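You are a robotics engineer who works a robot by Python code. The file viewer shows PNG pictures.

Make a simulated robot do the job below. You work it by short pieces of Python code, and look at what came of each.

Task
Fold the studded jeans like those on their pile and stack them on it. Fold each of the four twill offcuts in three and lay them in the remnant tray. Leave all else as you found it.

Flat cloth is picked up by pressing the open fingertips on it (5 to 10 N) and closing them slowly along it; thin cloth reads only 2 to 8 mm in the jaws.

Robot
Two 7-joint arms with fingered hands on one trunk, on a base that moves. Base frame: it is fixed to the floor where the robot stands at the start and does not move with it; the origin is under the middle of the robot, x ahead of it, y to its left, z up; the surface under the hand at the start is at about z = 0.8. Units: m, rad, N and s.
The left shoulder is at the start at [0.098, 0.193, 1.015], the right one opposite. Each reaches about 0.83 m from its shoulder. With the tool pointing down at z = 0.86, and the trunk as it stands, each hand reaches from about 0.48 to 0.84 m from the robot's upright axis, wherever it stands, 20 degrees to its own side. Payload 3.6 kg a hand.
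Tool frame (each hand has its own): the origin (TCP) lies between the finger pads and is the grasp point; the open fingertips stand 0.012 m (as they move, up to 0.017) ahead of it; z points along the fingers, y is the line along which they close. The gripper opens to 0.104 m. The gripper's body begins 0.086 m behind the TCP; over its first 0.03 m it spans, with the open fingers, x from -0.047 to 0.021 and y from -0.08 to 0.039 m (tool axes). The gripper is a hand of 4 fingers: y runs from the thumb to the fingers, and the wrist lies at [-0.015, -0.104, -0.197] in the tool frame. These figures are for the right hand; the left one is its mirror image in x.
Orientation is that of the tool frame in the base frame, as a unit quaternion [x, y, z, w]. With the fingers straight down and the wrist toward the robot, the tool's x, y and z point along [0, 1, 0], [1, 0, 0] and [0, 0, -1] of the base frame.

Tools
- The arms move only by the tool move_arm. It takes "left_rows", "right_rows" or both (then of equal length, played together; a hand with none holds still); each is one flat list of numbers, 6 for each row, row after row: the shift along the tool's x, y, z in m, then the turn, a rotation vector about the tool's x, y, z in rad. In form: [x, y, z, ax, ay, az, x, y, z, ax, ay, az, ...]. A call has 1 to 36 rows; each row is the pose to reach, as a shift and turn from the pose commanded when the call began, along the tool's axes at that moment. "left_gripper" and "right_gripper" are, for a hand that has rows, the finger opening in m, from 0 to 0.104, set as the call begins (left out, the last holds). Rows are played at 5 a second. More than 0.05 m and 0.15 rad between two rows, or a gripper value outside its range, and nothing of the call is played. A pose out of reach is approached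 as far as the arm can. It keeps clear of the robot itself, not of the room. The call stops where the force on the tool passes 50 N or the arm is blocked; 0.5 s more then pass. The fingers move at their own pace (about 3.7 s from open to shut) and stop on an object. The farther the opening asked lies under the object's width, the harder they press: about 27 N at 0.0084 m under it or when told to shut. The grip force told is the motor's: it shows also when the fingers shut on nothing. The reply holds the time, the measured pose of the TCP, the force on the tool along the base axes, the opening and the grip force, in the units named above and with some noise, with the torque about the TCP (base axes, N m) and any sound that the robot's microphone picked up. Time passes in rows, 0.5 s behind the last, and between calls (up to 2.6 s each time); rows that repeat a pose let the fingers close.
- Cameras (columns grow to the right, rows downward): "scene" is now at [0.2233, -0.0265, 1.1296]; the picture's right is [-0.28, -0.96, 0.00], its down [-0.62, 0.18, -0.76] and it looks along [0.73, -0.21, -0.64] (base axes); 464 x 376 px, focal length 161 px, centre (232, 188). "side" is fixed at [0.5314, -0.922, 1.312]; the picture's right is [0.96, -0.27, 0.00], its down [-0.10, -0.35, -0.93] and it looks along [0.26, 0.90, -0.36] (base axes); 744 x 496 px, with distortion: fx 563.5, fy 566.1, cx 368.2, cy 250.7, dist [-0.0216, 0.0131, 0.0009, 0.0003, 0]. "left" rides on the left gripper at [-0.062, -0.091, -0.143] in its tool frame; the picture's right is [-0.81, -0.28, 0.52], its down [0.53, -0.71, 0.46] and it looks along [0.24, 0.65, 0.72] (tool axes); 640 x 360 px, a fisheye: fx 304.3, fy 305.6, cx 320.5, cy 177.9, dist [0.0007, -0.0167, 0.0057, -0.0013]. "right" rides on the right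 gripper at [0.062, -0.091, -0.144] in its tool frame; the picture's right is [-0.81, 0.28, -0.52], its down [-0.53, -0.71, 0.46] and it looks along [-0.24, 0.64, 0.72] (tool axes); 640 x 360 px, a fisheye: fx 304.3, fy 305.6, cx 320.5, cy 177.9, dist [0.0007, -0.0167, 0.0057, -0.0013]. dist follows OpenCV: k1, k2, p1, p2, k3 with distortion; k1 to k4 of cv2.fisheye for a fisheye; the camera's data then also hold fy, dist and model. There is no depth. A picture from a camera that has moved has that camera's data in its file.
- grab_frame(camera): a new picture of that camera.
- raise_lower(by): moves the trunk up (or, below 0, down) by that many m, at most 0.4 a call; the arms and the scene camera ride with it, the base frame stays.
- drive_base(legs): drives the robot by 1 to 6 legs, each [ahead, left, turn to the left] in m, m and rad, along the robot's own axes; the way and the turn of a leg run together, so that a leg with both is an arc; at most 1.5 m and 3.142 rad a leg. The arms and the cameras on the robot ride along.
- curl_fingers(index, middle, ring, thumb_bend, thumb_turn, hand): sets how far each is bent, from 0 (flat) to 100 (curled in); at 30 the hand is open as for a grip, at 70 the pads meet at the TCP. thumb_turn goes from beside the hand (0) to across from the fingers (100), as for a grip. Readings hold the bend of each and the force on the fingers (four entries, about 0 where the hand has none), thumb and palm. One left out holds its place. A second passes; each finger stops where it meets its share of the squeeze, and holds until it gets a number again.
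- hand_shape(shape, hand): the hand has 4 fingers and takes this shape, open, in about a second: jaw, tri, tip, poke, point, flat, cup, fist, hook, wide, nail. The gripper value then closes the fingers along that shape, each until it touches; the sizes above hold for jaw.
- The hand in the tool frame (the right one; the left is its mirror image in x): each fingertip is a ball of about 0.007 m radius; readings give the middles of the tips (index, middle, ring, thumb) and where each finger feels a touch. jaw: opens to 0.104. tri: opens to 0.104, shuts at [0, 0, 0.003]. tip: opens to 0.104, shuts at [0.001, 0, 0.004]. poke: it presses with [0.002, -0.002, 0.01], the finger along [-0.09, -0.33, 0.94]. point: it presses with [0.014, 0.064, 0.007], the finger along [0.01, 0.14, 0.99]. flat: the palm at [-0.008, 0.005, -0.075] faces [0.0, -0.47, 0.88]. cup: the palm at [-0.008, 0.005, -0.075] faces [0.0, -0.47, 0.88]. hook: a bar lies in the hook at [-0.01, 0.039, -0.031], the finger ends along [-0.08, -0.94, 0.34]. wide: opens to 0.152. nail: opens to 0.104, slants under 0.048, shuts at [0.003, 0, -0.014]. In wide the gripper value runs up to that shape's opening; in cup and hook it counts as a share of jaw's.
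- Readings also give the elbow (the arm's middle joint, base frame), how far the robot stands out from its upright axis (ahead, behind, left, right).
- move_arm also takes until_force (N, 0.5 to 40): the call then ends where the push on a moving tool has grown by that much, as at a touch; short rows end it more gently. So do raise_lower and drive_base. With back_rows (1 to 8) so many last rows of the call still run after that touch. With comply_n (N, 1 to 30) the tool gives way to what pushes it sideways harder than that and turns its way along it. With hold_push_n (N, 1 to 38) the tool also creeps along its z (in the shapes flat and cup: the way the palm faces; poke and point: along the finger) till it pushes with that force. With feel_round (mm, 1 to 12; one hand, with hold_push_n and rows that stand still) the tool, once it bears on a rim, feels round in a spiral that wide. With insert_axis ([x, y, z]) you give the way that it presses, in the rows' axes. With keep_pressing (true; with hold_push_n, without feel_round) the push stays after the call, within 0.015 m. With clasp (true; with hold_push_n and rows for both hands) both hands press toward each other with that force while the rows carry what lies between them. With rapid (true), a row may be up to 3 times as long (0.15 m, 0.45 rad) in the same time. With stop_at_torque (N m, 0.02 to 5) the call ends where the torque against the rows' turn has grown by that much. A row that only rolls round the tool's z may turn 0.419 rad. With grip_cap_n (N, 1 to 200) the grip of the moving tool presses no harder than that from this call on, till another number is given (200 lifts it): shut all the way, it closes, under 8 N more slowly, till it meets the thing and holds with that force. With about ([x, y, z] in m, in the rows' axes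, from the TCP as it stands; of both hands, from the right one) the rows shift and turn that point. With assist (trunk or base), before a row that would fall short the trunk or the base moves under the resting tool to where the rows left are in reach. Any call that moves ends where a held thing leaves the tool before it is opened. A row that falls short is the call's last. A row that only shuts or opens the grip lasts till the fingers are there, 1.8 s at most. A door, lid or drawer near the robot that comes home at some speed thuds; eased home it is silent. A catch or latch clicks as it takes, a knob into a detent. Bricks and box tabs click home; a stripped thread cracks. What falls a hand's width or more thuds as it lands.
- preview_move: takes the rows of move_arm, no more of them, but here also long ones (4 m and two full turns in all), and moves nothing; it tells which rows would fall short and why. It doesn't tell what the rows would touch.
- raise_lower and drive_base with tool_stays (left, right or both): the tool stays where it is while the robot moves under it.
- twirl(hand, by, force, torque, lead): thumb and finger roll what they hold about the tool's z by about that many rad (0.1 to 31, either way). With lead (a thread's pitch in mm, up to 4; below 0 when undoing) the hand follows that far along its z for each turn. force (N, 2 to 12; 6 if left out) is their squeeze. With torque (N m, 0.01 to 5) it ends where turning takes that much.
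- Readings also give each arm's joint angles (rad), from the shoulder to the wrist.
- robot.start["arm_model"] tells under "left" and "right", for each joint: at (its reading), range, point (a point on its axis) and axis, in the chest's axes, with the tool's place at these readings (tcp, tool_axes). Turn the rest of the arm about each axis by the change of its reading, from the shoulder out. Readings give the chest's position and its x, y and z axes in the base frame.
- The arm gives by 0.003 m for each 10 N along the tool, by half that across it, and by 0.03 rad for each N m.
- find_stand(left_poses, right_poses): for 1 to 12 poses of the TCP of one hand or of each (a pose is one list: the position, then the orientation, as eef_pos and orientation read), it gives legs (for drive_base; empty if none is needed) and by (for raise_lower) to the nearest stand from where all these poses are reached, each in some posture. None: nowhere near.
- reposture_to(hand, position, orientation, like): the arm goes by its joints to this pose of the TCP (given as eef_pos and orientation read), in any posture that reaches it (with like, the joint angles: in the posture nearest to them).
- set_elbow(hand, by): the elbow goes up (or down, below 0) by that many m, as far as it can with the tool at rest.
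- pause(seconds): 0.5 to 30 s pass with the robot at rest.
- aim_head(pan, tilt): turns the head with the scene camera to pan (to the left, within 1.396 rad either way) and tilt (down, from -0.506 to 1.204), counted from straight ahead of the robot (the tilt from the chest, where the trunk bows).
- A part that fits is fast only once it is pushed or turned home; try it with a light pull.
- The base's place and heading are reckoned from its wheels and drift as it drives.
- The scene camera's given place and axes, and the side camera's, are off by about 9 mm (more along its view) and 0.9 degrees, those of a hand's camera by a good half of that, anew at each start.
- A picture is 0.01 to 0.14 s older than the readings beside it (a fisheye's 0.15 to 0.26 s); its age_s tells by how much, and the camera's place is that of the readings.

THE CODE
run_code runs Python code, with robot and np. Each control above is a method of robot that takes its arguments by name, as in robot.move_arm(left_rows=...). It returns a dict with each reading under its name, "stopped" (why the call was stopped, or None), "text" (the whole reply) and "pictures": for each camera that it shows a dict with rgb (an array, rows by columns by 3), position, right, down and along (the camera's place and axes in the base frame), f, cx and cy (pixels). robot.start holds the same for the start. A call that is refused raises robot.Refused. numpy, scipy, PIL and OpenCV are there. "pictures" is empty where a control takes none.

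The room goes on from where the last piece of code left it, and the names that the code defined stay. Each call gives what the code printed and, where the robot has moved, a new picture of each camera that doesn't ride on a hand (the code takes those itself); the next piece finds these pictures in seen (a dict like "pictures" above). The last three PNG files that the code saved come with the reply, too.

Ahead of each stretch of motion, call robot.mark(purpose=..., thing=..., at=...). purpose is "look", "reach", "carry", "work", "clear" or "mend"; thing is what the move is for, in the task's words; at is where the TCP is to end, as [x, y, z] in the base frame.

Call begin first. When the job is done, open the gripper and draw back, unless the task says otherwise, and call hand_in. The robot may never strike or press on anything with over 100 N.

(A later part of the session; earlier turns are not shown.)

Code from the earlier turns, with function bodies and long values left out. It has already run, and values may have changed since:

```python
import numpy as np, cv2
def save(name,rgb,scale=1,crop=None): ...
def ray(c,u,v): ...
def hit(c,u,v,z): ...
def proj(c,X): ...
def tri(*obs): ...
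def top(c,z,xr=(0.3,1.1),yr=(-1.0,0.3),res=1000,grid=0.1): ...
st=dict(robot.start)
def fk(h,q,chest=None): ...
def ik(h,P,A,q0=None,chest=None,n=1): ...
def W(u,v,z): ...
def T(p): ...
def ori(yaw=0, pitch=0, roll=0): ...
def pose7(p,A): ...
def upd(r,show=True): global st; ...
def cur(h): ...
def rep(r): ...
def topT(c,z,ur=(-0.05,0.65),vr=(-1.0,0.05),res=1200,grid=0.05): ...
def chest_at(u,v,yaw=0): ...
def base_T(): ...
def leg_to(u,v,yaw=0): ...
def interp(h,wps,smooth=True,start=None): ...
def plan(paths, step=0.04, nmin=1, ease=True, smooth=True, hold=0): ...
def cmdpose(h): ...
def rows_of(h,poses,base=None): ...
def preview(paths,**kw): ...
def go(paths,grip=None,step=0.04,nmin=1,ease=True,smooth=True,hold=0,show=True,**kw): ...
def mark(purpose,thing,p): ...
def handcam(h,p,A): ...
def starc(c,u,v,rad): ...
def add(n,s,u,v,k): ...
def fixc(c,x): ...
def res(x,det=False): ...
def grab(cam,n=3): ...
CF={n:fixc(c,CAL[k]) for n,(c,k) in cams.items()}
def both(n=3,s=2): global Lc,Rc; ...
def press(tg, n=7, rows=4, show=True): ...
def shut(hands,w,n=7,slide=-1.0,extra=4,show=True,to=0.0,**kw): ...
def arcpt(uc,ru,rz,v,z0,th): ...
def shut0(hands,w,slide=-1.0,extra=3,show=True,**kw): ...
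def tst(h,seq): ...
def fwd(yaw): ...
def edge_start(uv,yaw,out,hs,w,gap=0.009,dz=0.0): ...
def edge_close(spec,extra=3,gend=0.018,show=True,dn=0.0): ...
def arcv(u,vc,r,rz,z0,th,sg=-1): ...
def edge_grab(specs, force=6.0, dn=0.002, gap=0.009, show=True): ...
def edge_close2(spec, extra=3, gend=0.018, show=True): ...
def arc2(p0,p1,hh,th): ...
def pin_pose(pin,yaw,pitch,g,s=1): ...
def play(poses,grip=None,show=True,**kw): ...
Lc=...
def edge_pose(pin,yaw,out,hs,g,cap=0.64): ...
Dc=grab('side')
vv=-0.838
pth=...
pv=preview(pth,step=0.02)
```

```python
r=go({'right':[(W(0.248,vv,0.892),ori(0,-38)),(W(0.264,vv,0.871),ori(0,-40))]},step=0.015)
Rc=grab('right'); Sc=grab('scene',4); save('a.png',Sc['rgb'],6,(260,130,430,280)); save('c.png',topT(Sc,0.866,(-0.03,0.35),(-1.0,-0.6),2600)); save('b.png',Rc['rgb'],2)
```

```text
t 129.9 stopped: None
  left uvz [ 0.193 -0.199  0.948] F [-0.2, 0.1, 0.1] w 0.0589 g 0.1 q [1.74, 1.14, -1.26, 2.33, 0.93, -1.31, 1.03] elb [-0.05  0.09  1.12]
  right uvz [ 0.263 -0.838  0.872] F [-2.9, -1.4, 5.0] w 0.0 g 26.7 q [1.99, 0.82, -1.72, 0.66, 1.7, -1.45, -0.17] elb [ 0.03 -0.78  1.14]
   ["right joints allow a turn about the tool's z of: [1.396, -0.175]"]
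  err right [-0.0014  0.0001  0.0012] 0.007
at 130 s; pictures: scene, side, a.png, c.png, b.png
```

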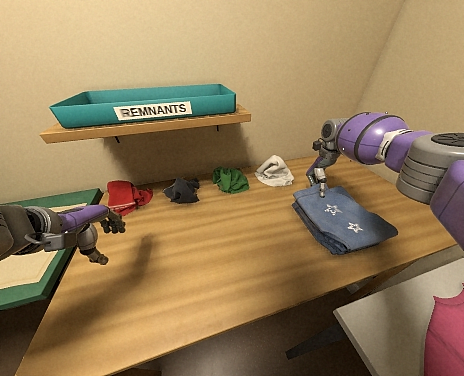

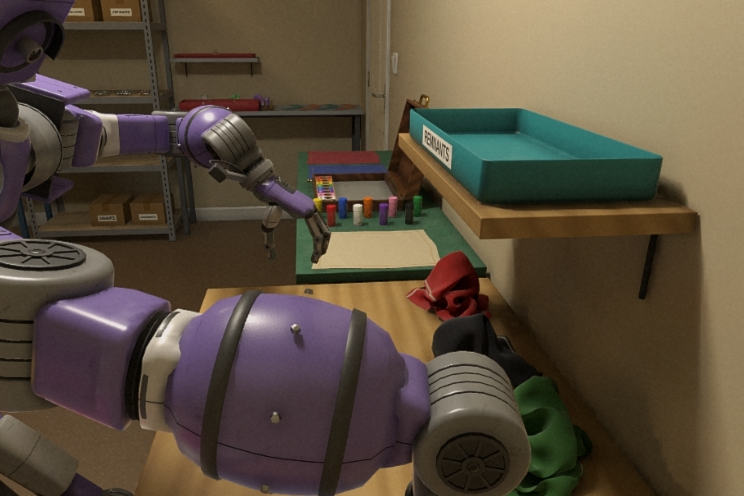

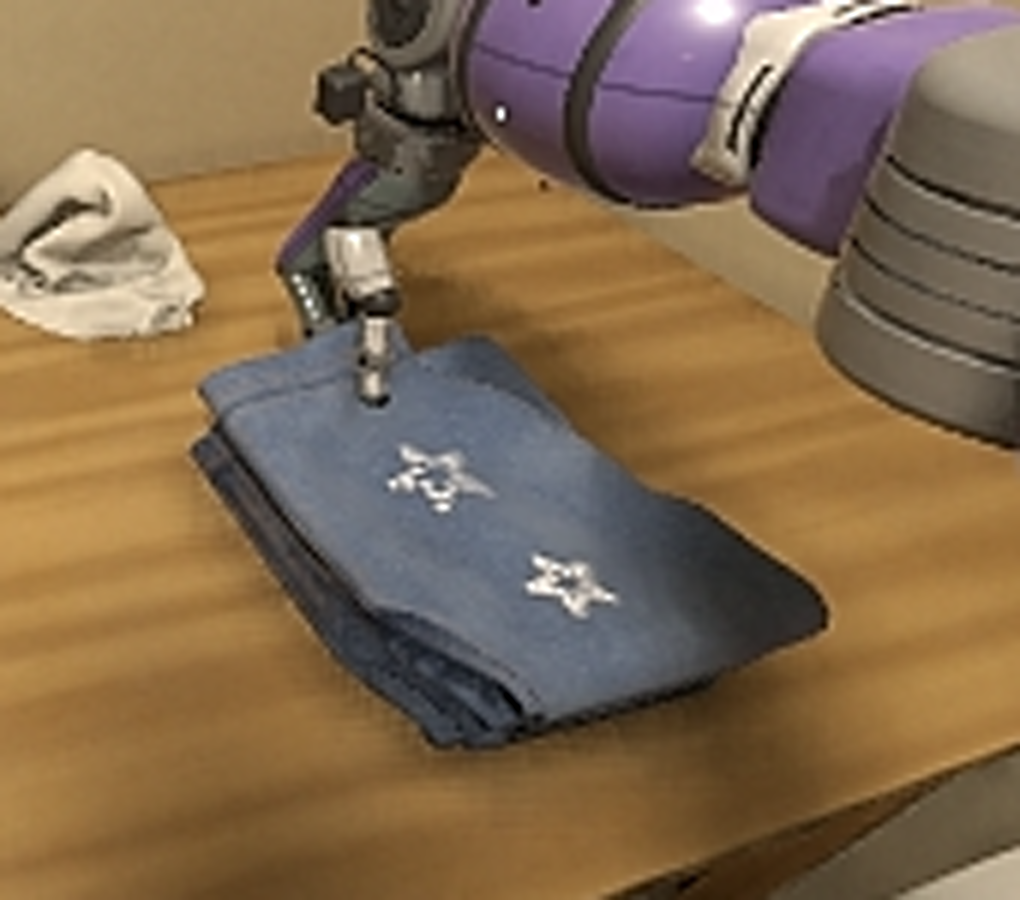

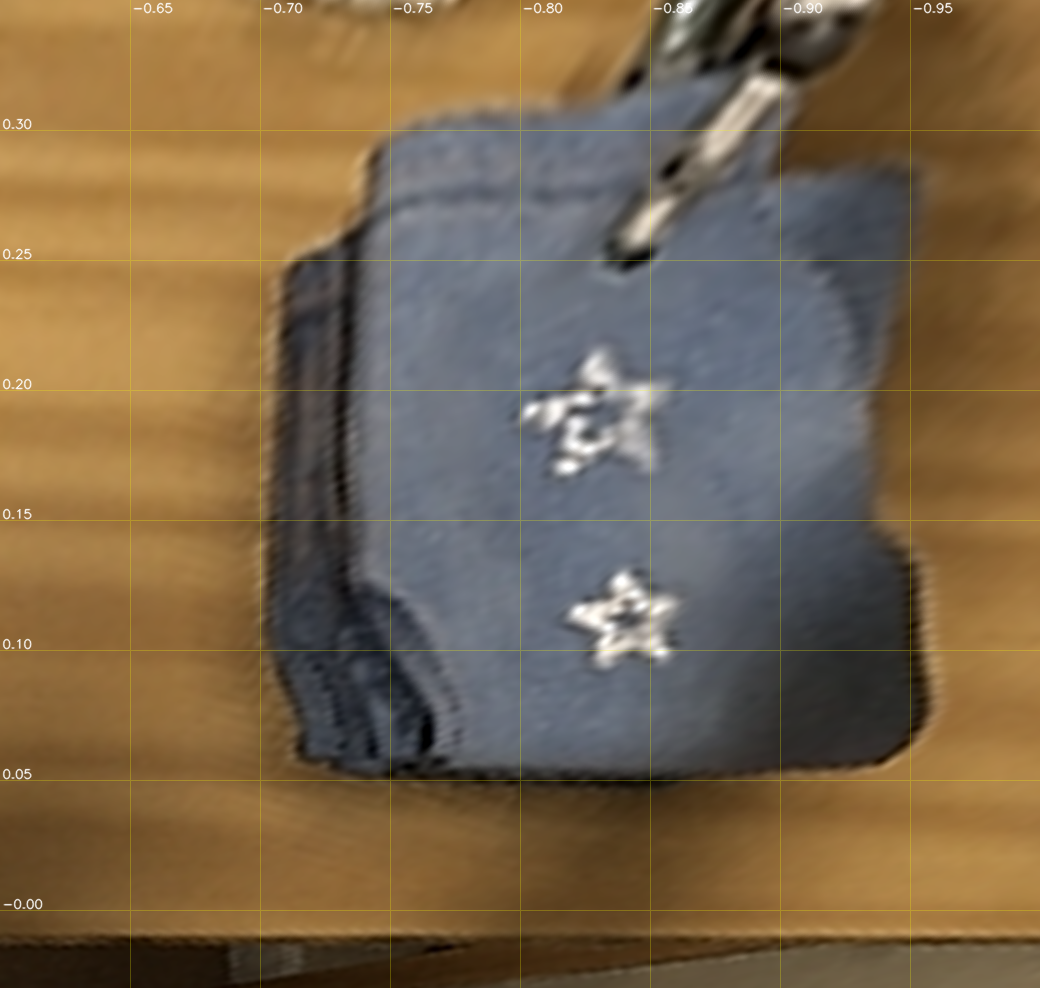

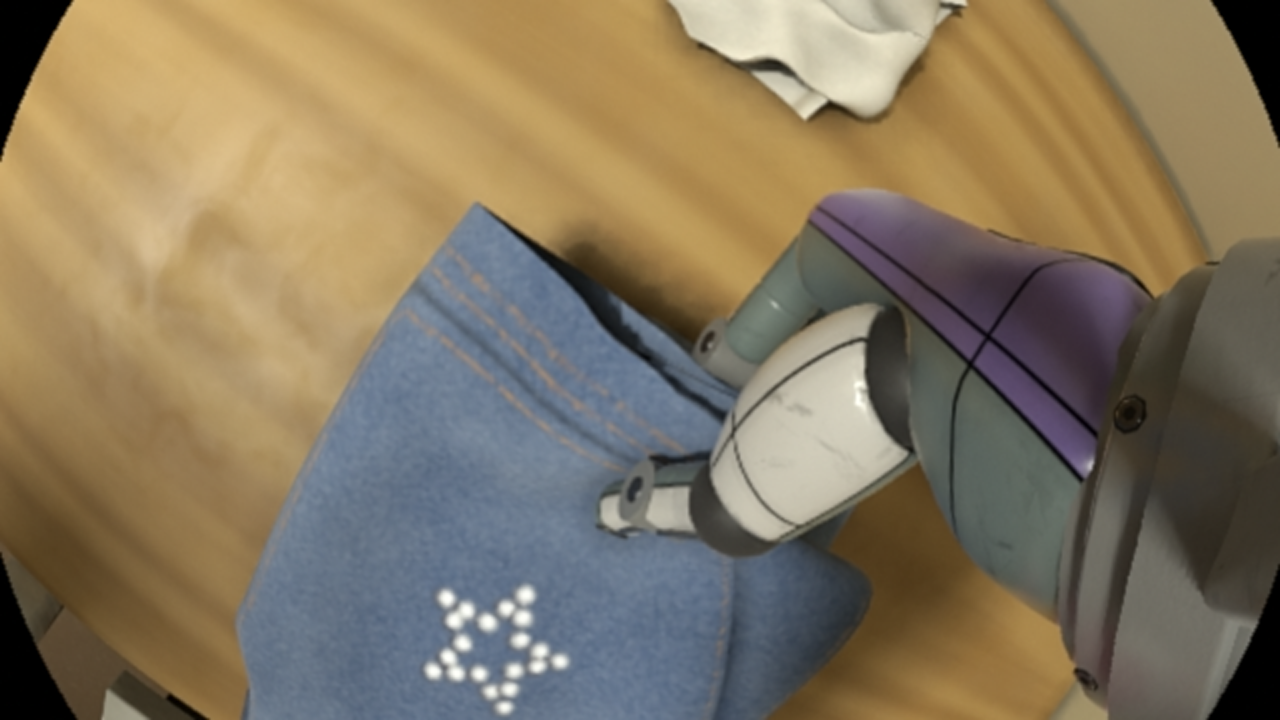

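```python
fs=[(0.264,0.871,-38),(0.268,0.871,-35),(0.275,0.870,-31),(0.284,0.869,-27),(0.294,0.868,-24),(0.305,0.868,-21),(0.316,0.869,-18),(0.325,0.873,-15),(0.330,0.886,-12),(0.331,0.906,-9),(0.325,0.93,-6),(0.31,0.95,-3)]
seq=[pin_pose(W(u,vv,z),0,p,0.008+min(0.046,0.0056*(i+1))) for i,(u,z,p) in enumerate(fs)]
pv=robot.preview_move(right_rows=rows_of('right',seq)); print(pv['text'])
if 'every row' in pv['text']:
    mark('clear','folded studded jeans',seq[-1][0])
    r=play({'right':seq},grip={'right':0.04})
    Rc=grab('right'); Sc=grab('scene',4); save('a.png',Sc['rgb'],6,(260,130,430,280)); save('c.png',topT(Sc,0.872,(-0.03,0.35),(-1.0,-0.6),2600)); save('b.png',Rc['rgb'],2)
```

```text
every row is in reach
right fingertips at the last pose, as now bent (base frame): [[0.65, -0.635, 0.949], [0.645, -0.651, 0.949], [0.641, -0.668, 0.954], [0.629, -0.63, 0.951]]
t 132.7 stopped: None
  left uvz [ 0.194 -0.198  0.948] F [-0.1, -0.1, 0.0] w 0.0589 g 0.2 q [1.74, 1.14, -1.26, 2.33, 0.93, -1.31, 1.03] elb [-0.05  0.09  1.12]
  right uvz [ 0.285 -0.837  0.954] F [0.1, -0.2, 0.2] w 0.0403 g 0.1 q [2.11, 1.35, -1.63, 1.5, 1.48, -0.96, 0.19] elb [-0.1  -0.87  1.16]
   ["right joints allow a turn about the tool's z of: [2.443, -1.222]"]
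at 133 s; pictures: scene, side, a.png, c.png, b.png
```

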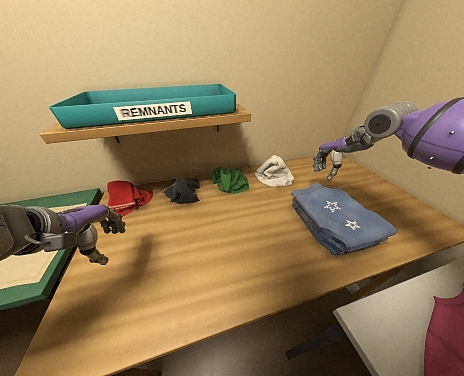

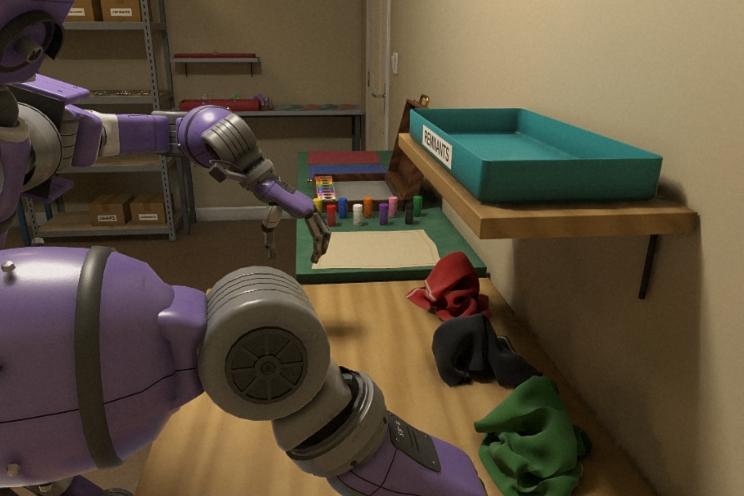

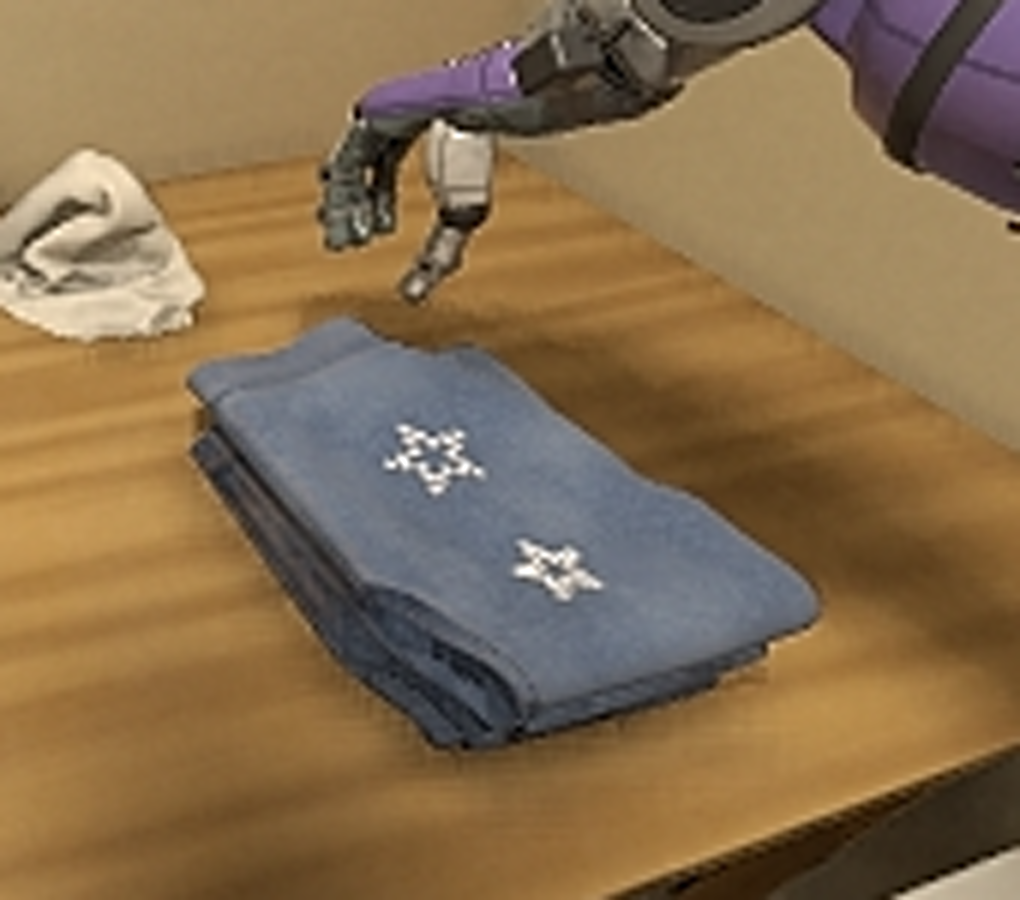

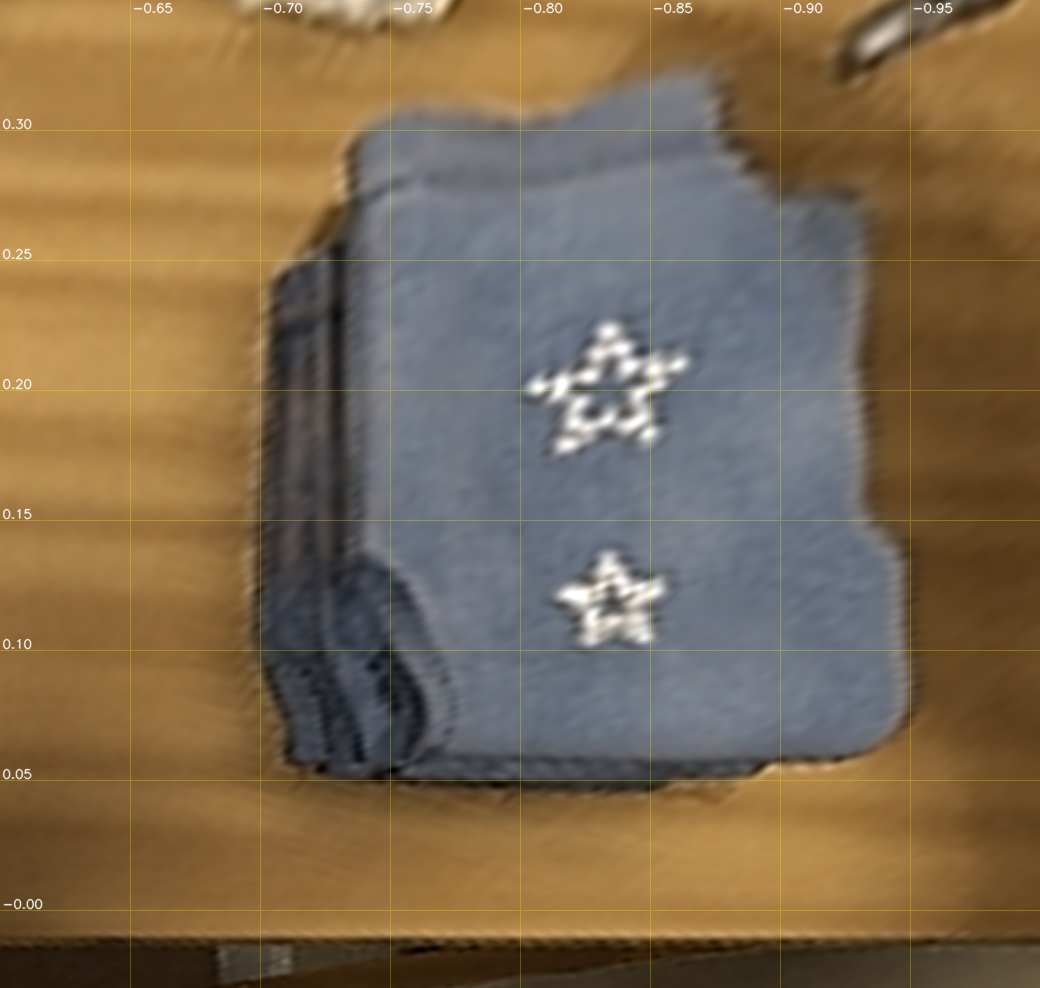

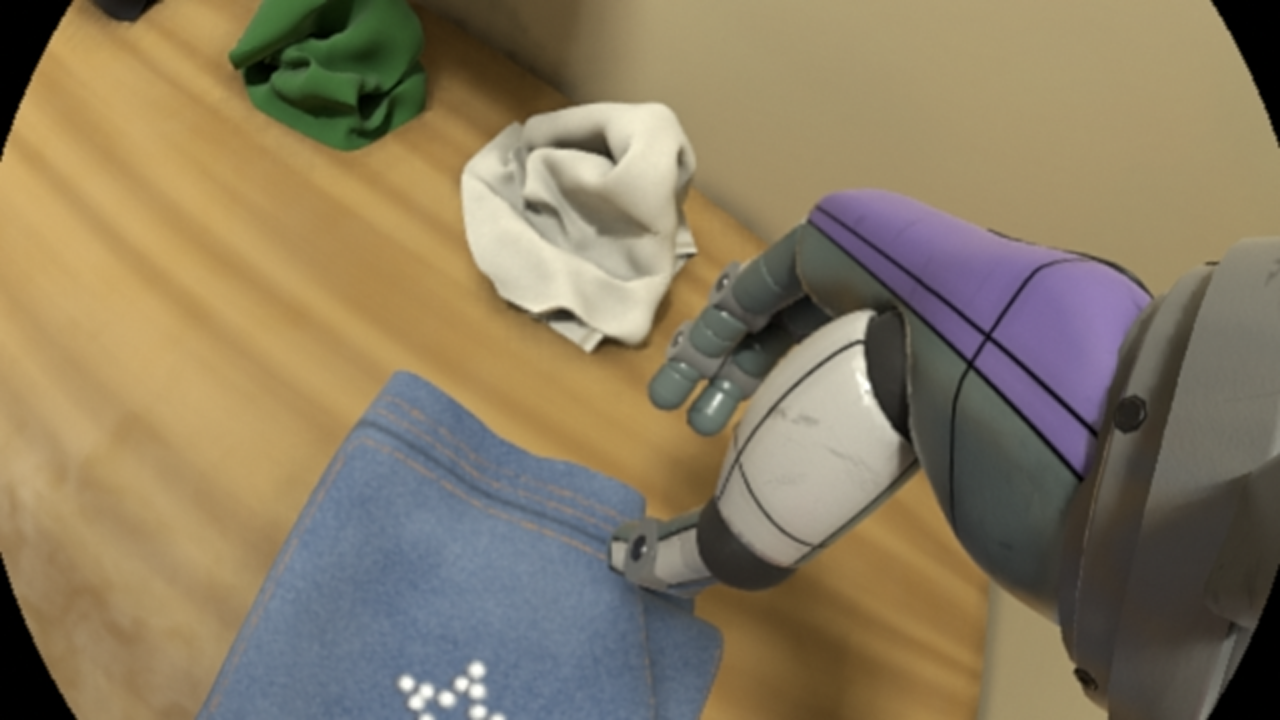

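```python
def gam(im,g=0.6): return (np.clip(im.astype(np.float32)/255,0,1)**g*255).astype(np.uint8)
Rw=grab('right',10); Sw=grab('scene',10); Lw=grab('left',6)
save('a.png',gam(Rw['rgb'],1.6),8,(215,35,365,190))
save('b.png',gam(Sw['rgb'],0.8),7,(95,145,305,225))
save('c.png',gam(CF['R3']['rgb'],1.3),10,(225,0,325,60))
```

```text
at 133 s; pictures: a.png, b.png, c.png
```

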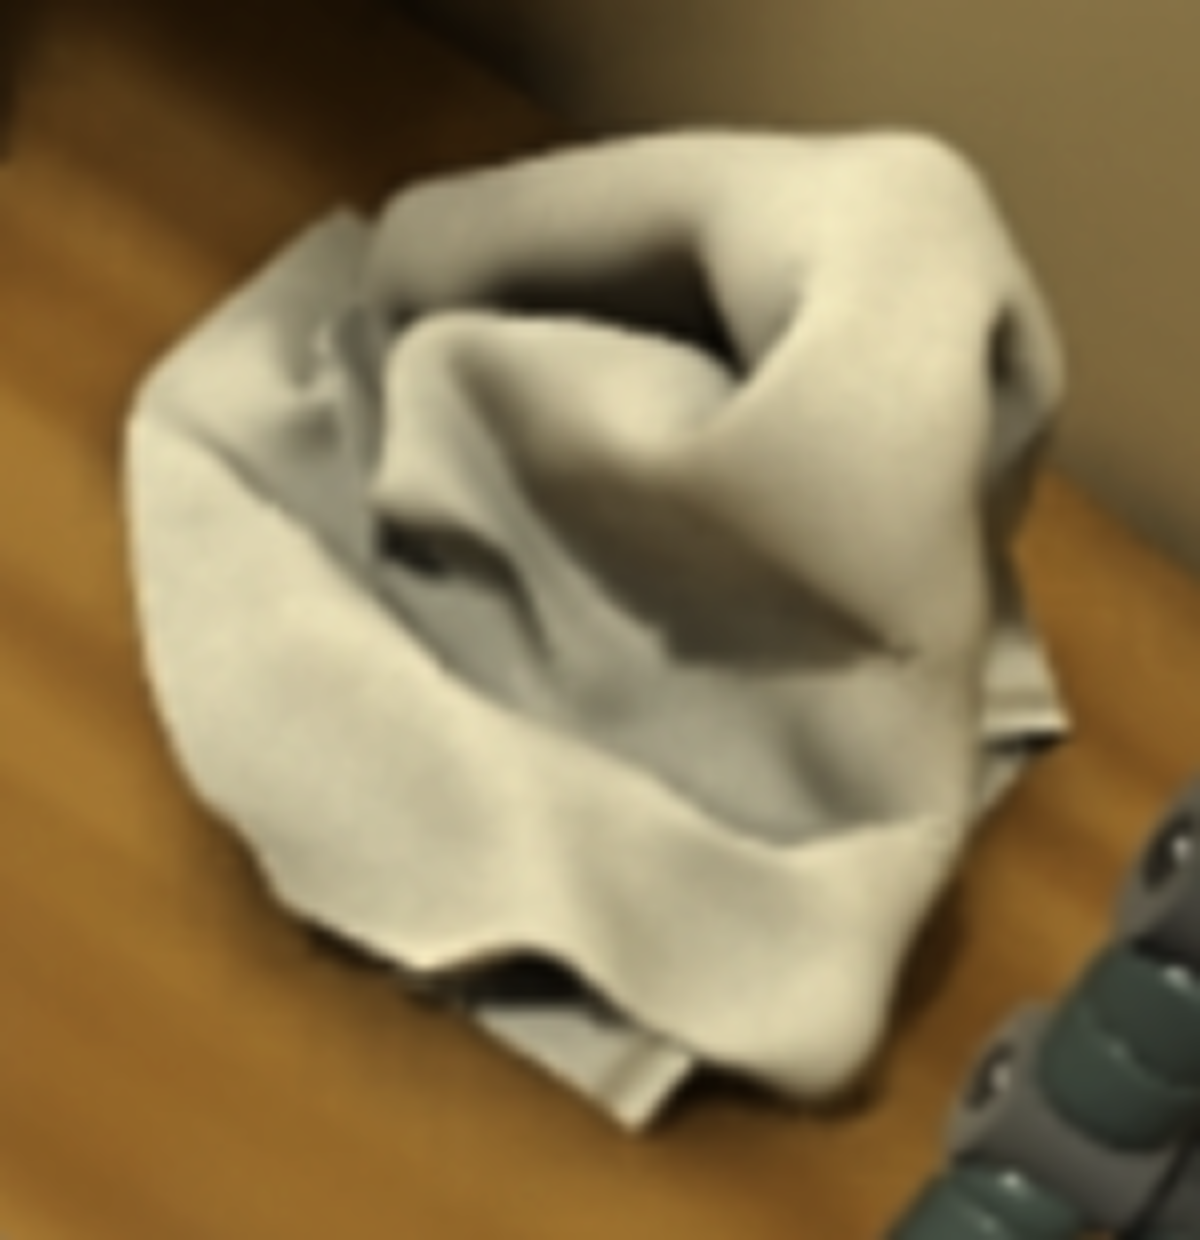

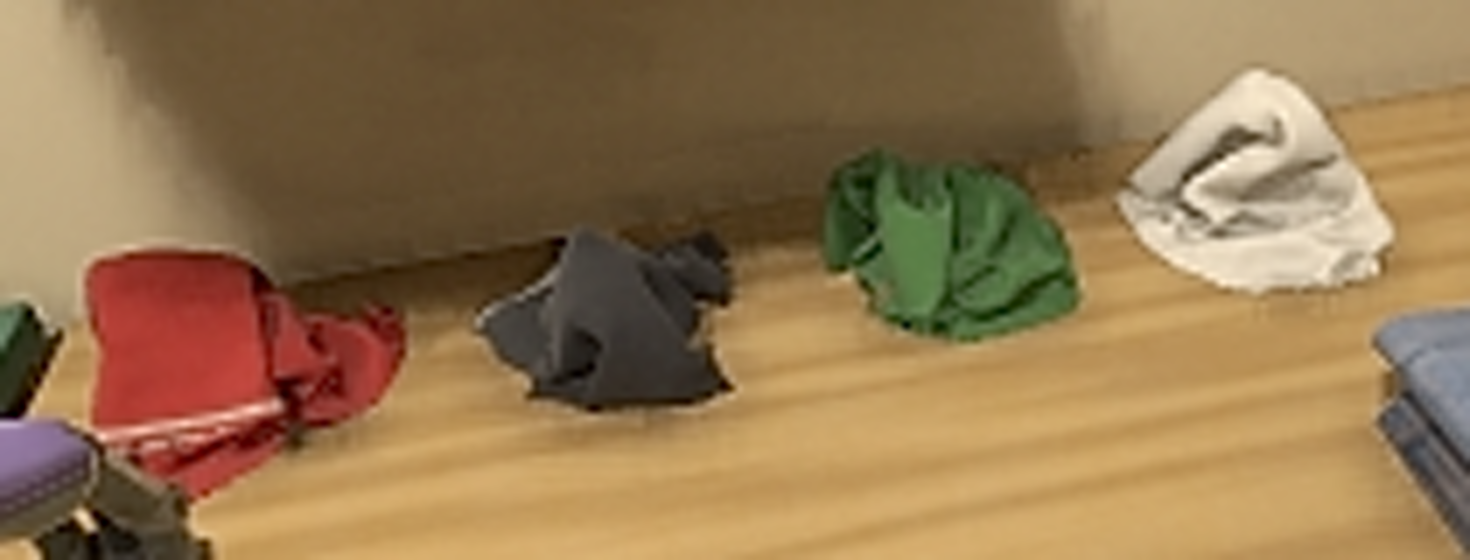

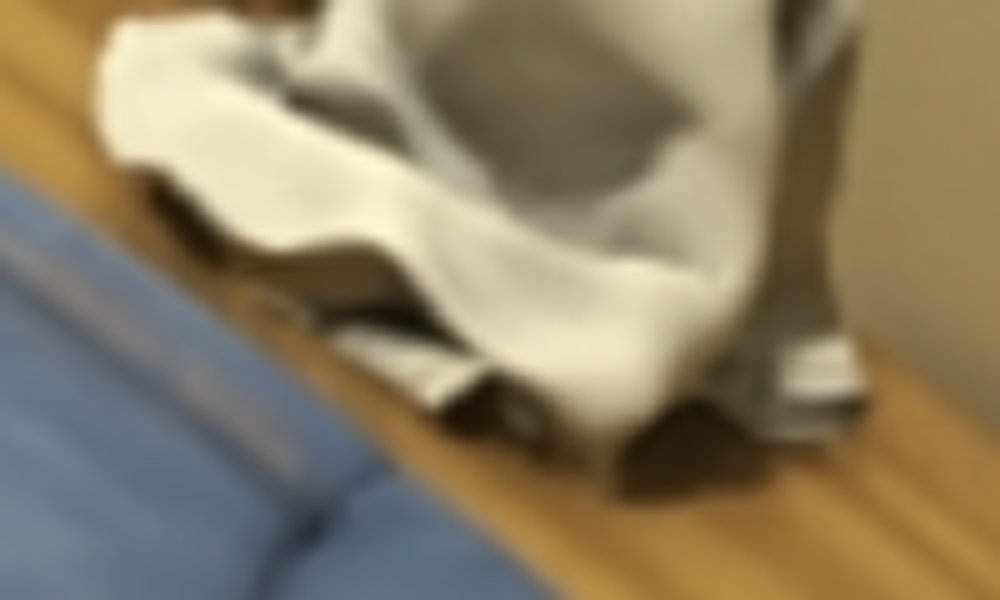

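```python
print(T(tri((Rw,215+637/8,35+1130/8),(CF['R3'],225+437/10,411/10))[0]))
mark('reach','white twill offcut',W(0.385,-0.83,0.954))
r=upd(robot.drive_base(legs=[leg_to(-0.175,-0.375)])); print(base_T())
Rw2=grab('right',8); save('a.png',gam(Rw2['rgb'],1.4),4,(150,60,420,330)); Lw2=grab('left',6); save('b.png',gam(Lw2['rgb'],0.7),2)
```

```text
[ 0.416595   -0.83351997  0.8017    ]
t 134.1 stopped: None
  left uvz [ 0.289 -0.191  0.948] F [-0.2, 0.1, -0.1] w 0.0589 g 0.2 q [1.74, 1.14, -1.26, 2.33, 0.93, -1.31, 1.03] elb [0.05 0.09 1.12]
  right uvz [ 0.381 -0.83   0.953] F [0.2, 0.1, -0.1] w 0.0403 g 0.1 q [2.11, 1.35, -1.63, 1.5, 1.47, -0.96, 0.19] elb [-0.   -0.86  1.16]
(np.float64(-0.1791200870911612), np.float64(-0.37277151768939487), np.float64(0.34377467707849424))
at 134 s; pictures: scene, side, a.png, b.png
```

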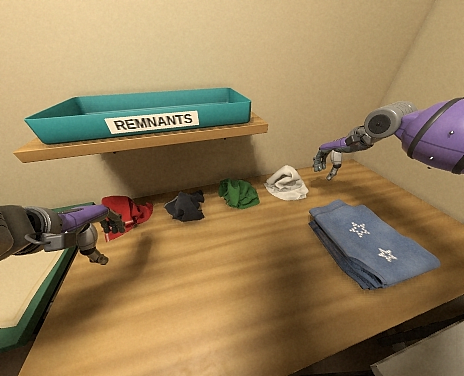

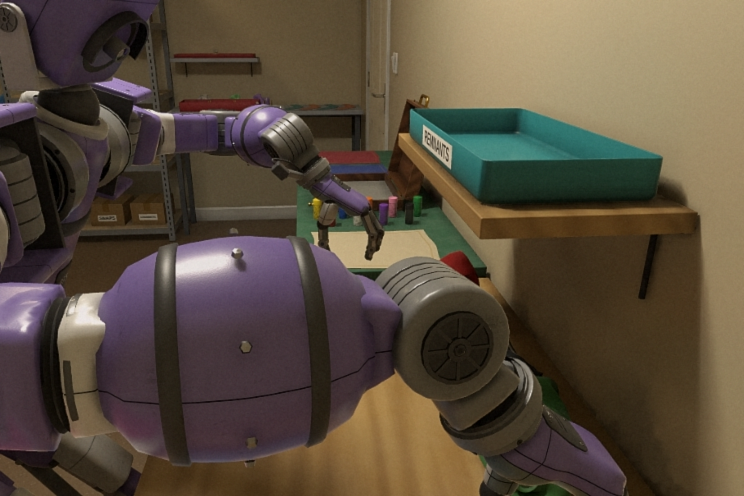

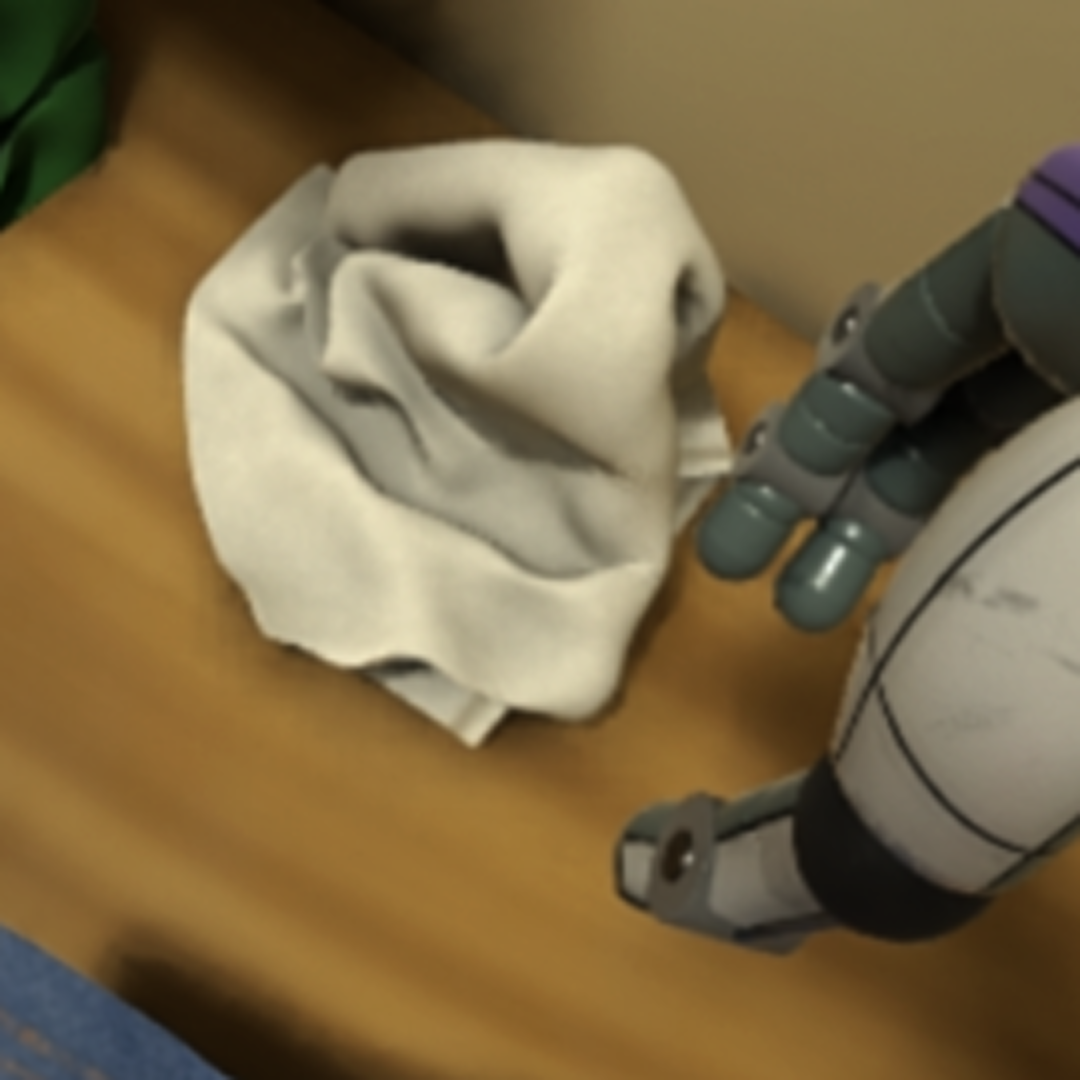

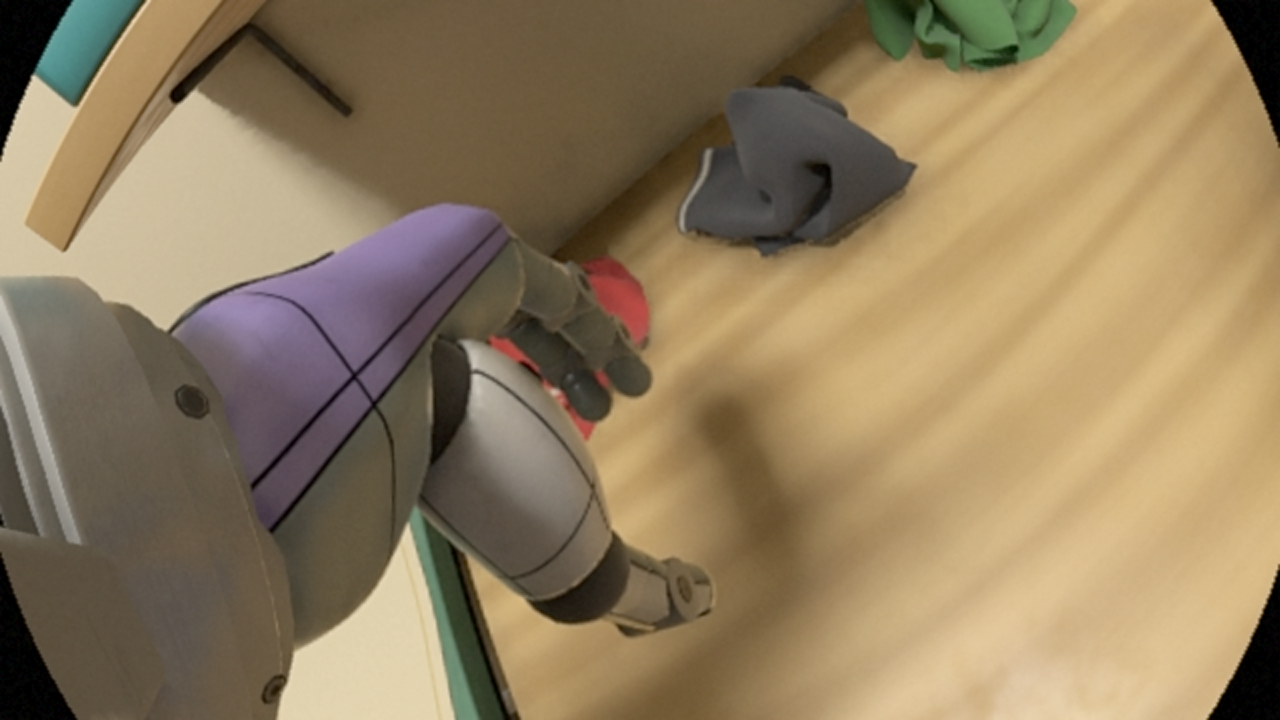

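```python
def a1(x,y): return (Rw,215+x/8,35+y/8)
def a2(x,y): return (Rw2,150+x/4,60+y/4)
for n,p,q in [('corner',(637,1130),(475,745)),('stripe in',(695,1058),(510,709)),('flap left',(472,1015),(385,680)),('lip',(520,950),(410,655)),('lip l',(420,968),(345,666)),('lip ll',(280,897),(263,635)),('corner2',(1068,727),(735,466)),('corner3',(345,208),(325,165)),('top',(915,135),(635,147))]:
    X,e=tri(a1(*p),a2(*q)); print(n,T(X).round(3),e)
save('a.png',topT(Rw2,0.808,(0.36,0.62),(-0.92,-0.66),3500,0.02))
```

```text
corner [ 0.417 -0.833  0.801] [0.0001, 0.0001]
stripe in [ 0.426 -0.835  0.812] [0.0004, 0.0004]
flap left [ 0.421 -0.804  0.797] [0.0007, 0.0007]
lip [ 0.424 -0.804  0.814] [0.0011, 0.0011]
lip l [ 0.414 -0.792  0.81 ] [0.0002, 0.0002]
lip ll [ 0.407 -0.769  0.814] [0.0007, 0.0007]
corner2 [ 0.536 -0.869  0.816] [0.0008, 0.0008]
corner3 [ 0.553 -0.706  0.805] [0.0013, 0.0013]
top [ 0.534 -0.781  0.9  ] [0.0001, 0.0001]
at 134 s; pictures: a.png
```

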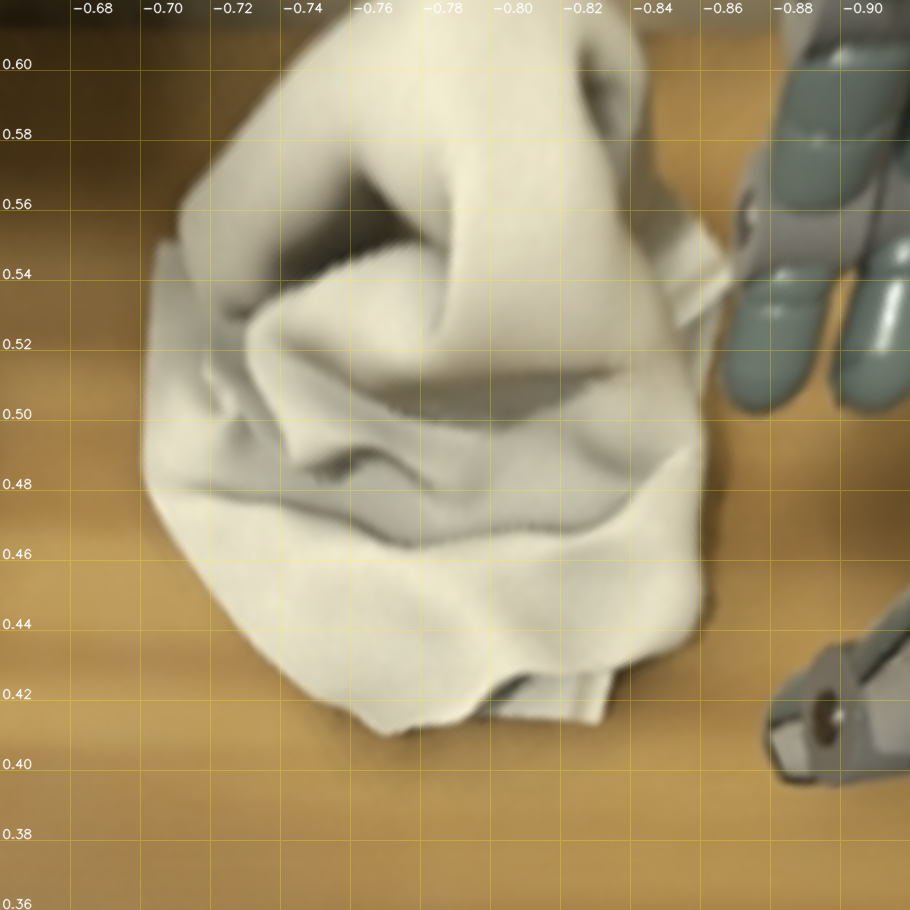

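```python
g=W(0.528,-0.777,0.877); A=ori(-10,8)
pth={'right':[(W(0.47,-0.795,0.955),ori(-6,4)),(g+[0,0,0.045],A),(g,A)]}
mark('reach','white twill offcut',g)
r=go(pth,grip={'right':0.06},step=0.03,show=False)
r=upd(robot.move_arm(right_rows=[0.]*6*3,right_gripper=0.0)); print(st['right_fingertips'])
Rc=grab('right'); save('a.png',gam(Rc['rgb'],1.3),2)
```

```text
t 139.4 stopped: None
  left uvz [ 0.289 -0.191  0.948] F [-0.2, 0.2, -0.1] w 0.0589 g 0.1 q [1.74, 1.14, -1.26, 2.33, 0.93, -1.31, 1.03] elb [0.05 0.09 1.12]
  right uvz [ 0.528 -0.777  0.878] F [0.1, 0.1, 0.1] w 0.0 g 27.1 q [1.91, 0.89, -1.64, 1.05, 1.17, -0.63, 0.58] elb [ 0.11 -0.79  1.12]
   ['left_mean force: [-0.23, 0.09, -0.02]', 'right_mean force: [0.04, 0.23, 0.1]', "right joints allow a turn about the tool's z of: [1.222, -0.175]"]
[[0.0073, 0.003, 0.0046], [-0.0092, 0.0044, 0.0053], [-0.0277, 0.0, 0.0], [0.0015, -0.0078, 0.0053]]
at 139 s; pictures: scene, side, a.png
```

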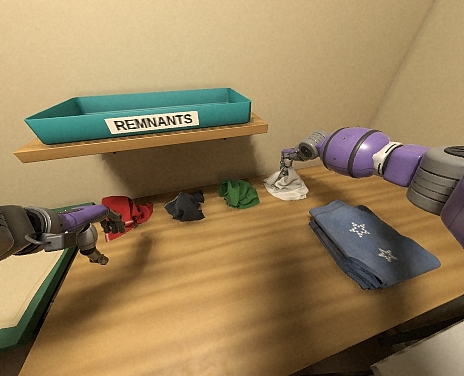

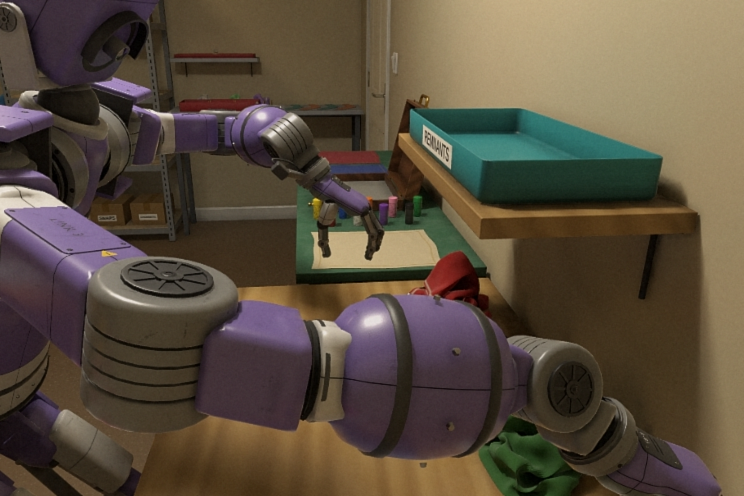

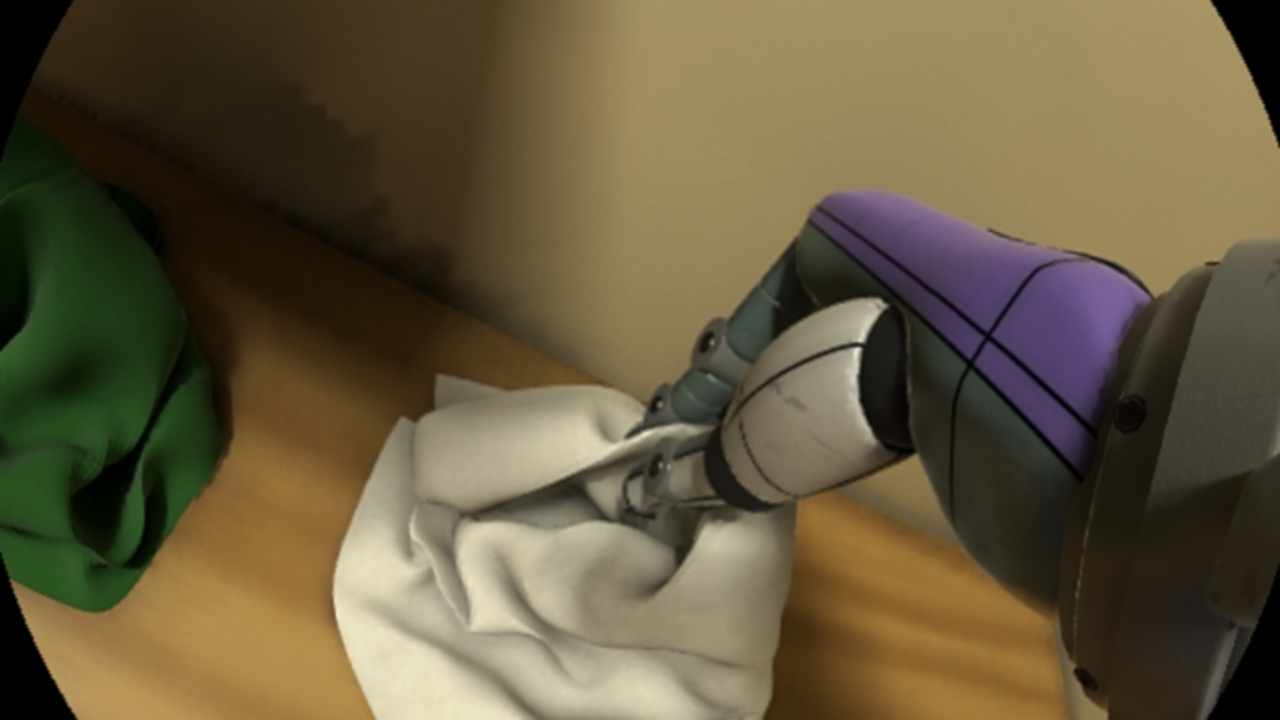

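```python
pth={'right':[(W(0.51,-0.765,1.0),ori(-5,12)),(W(0.45,-0.72,1.12),ori(5,22)),(W(0.33,-0.62,1.17),ori(20,32)),(W(0.29,-0.47,1.17),ori(30,40))],
     'left':[(W(0.285,-0.195,0.97),ori(-14,10)),(W(0.28,-0.2,0.99),ori(-20,22)),(W(0.275,-0.22,1.01),ori(-26,34)),(W(0.27,-0.24,1.02),ori(-32,42))]}
pv=preview(pth)
if 'every row' in pv['text']:
    mark('carry','white twill offcut',pth['right'][-1][0])
    r=go(pth)
def look3(g=1.0):
    global Lc,Rc,Sc,Dc
    Lc=grab('left',4); Rc=grab('right',2); Sc=grab('scene',4); Dc=grab('side',3)
look3(); save('a.png',Lc['rgb'],2); save('b.png',Sc['rgb'],3); save('c.png',Dc['rgb'],2)
```

```text
15 rows: left hand would fall short: row 7, 8, 9, 10, 11, 12, 13, 14, 15 (row 7: joint 4 at its end (1 is at the shoulder); short by 0.007 m and 0.07 rad; the last pose is in reach with the trunk moved by 0.05 m; with assist the robot looks for a place from which the rows are in reach)
left fingertips at the last pose, as now bent (base frame): [[0.746, -0.073, 1.042], [0.757, -0.06, 1.042], [0.767, -0.046, 1.044], [0.707, -0.031, 0.992]]
right fingertips at the last pose, as now bent (base frame): [[0.715, -0.269, 1.169], [0.722, -0.284, 1.169], [0.721, -0.304, 1.17], [0.708, -0.278, 1.161]]
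at 139 s; pictures: scene, side, a.png, b.png, c.png
```

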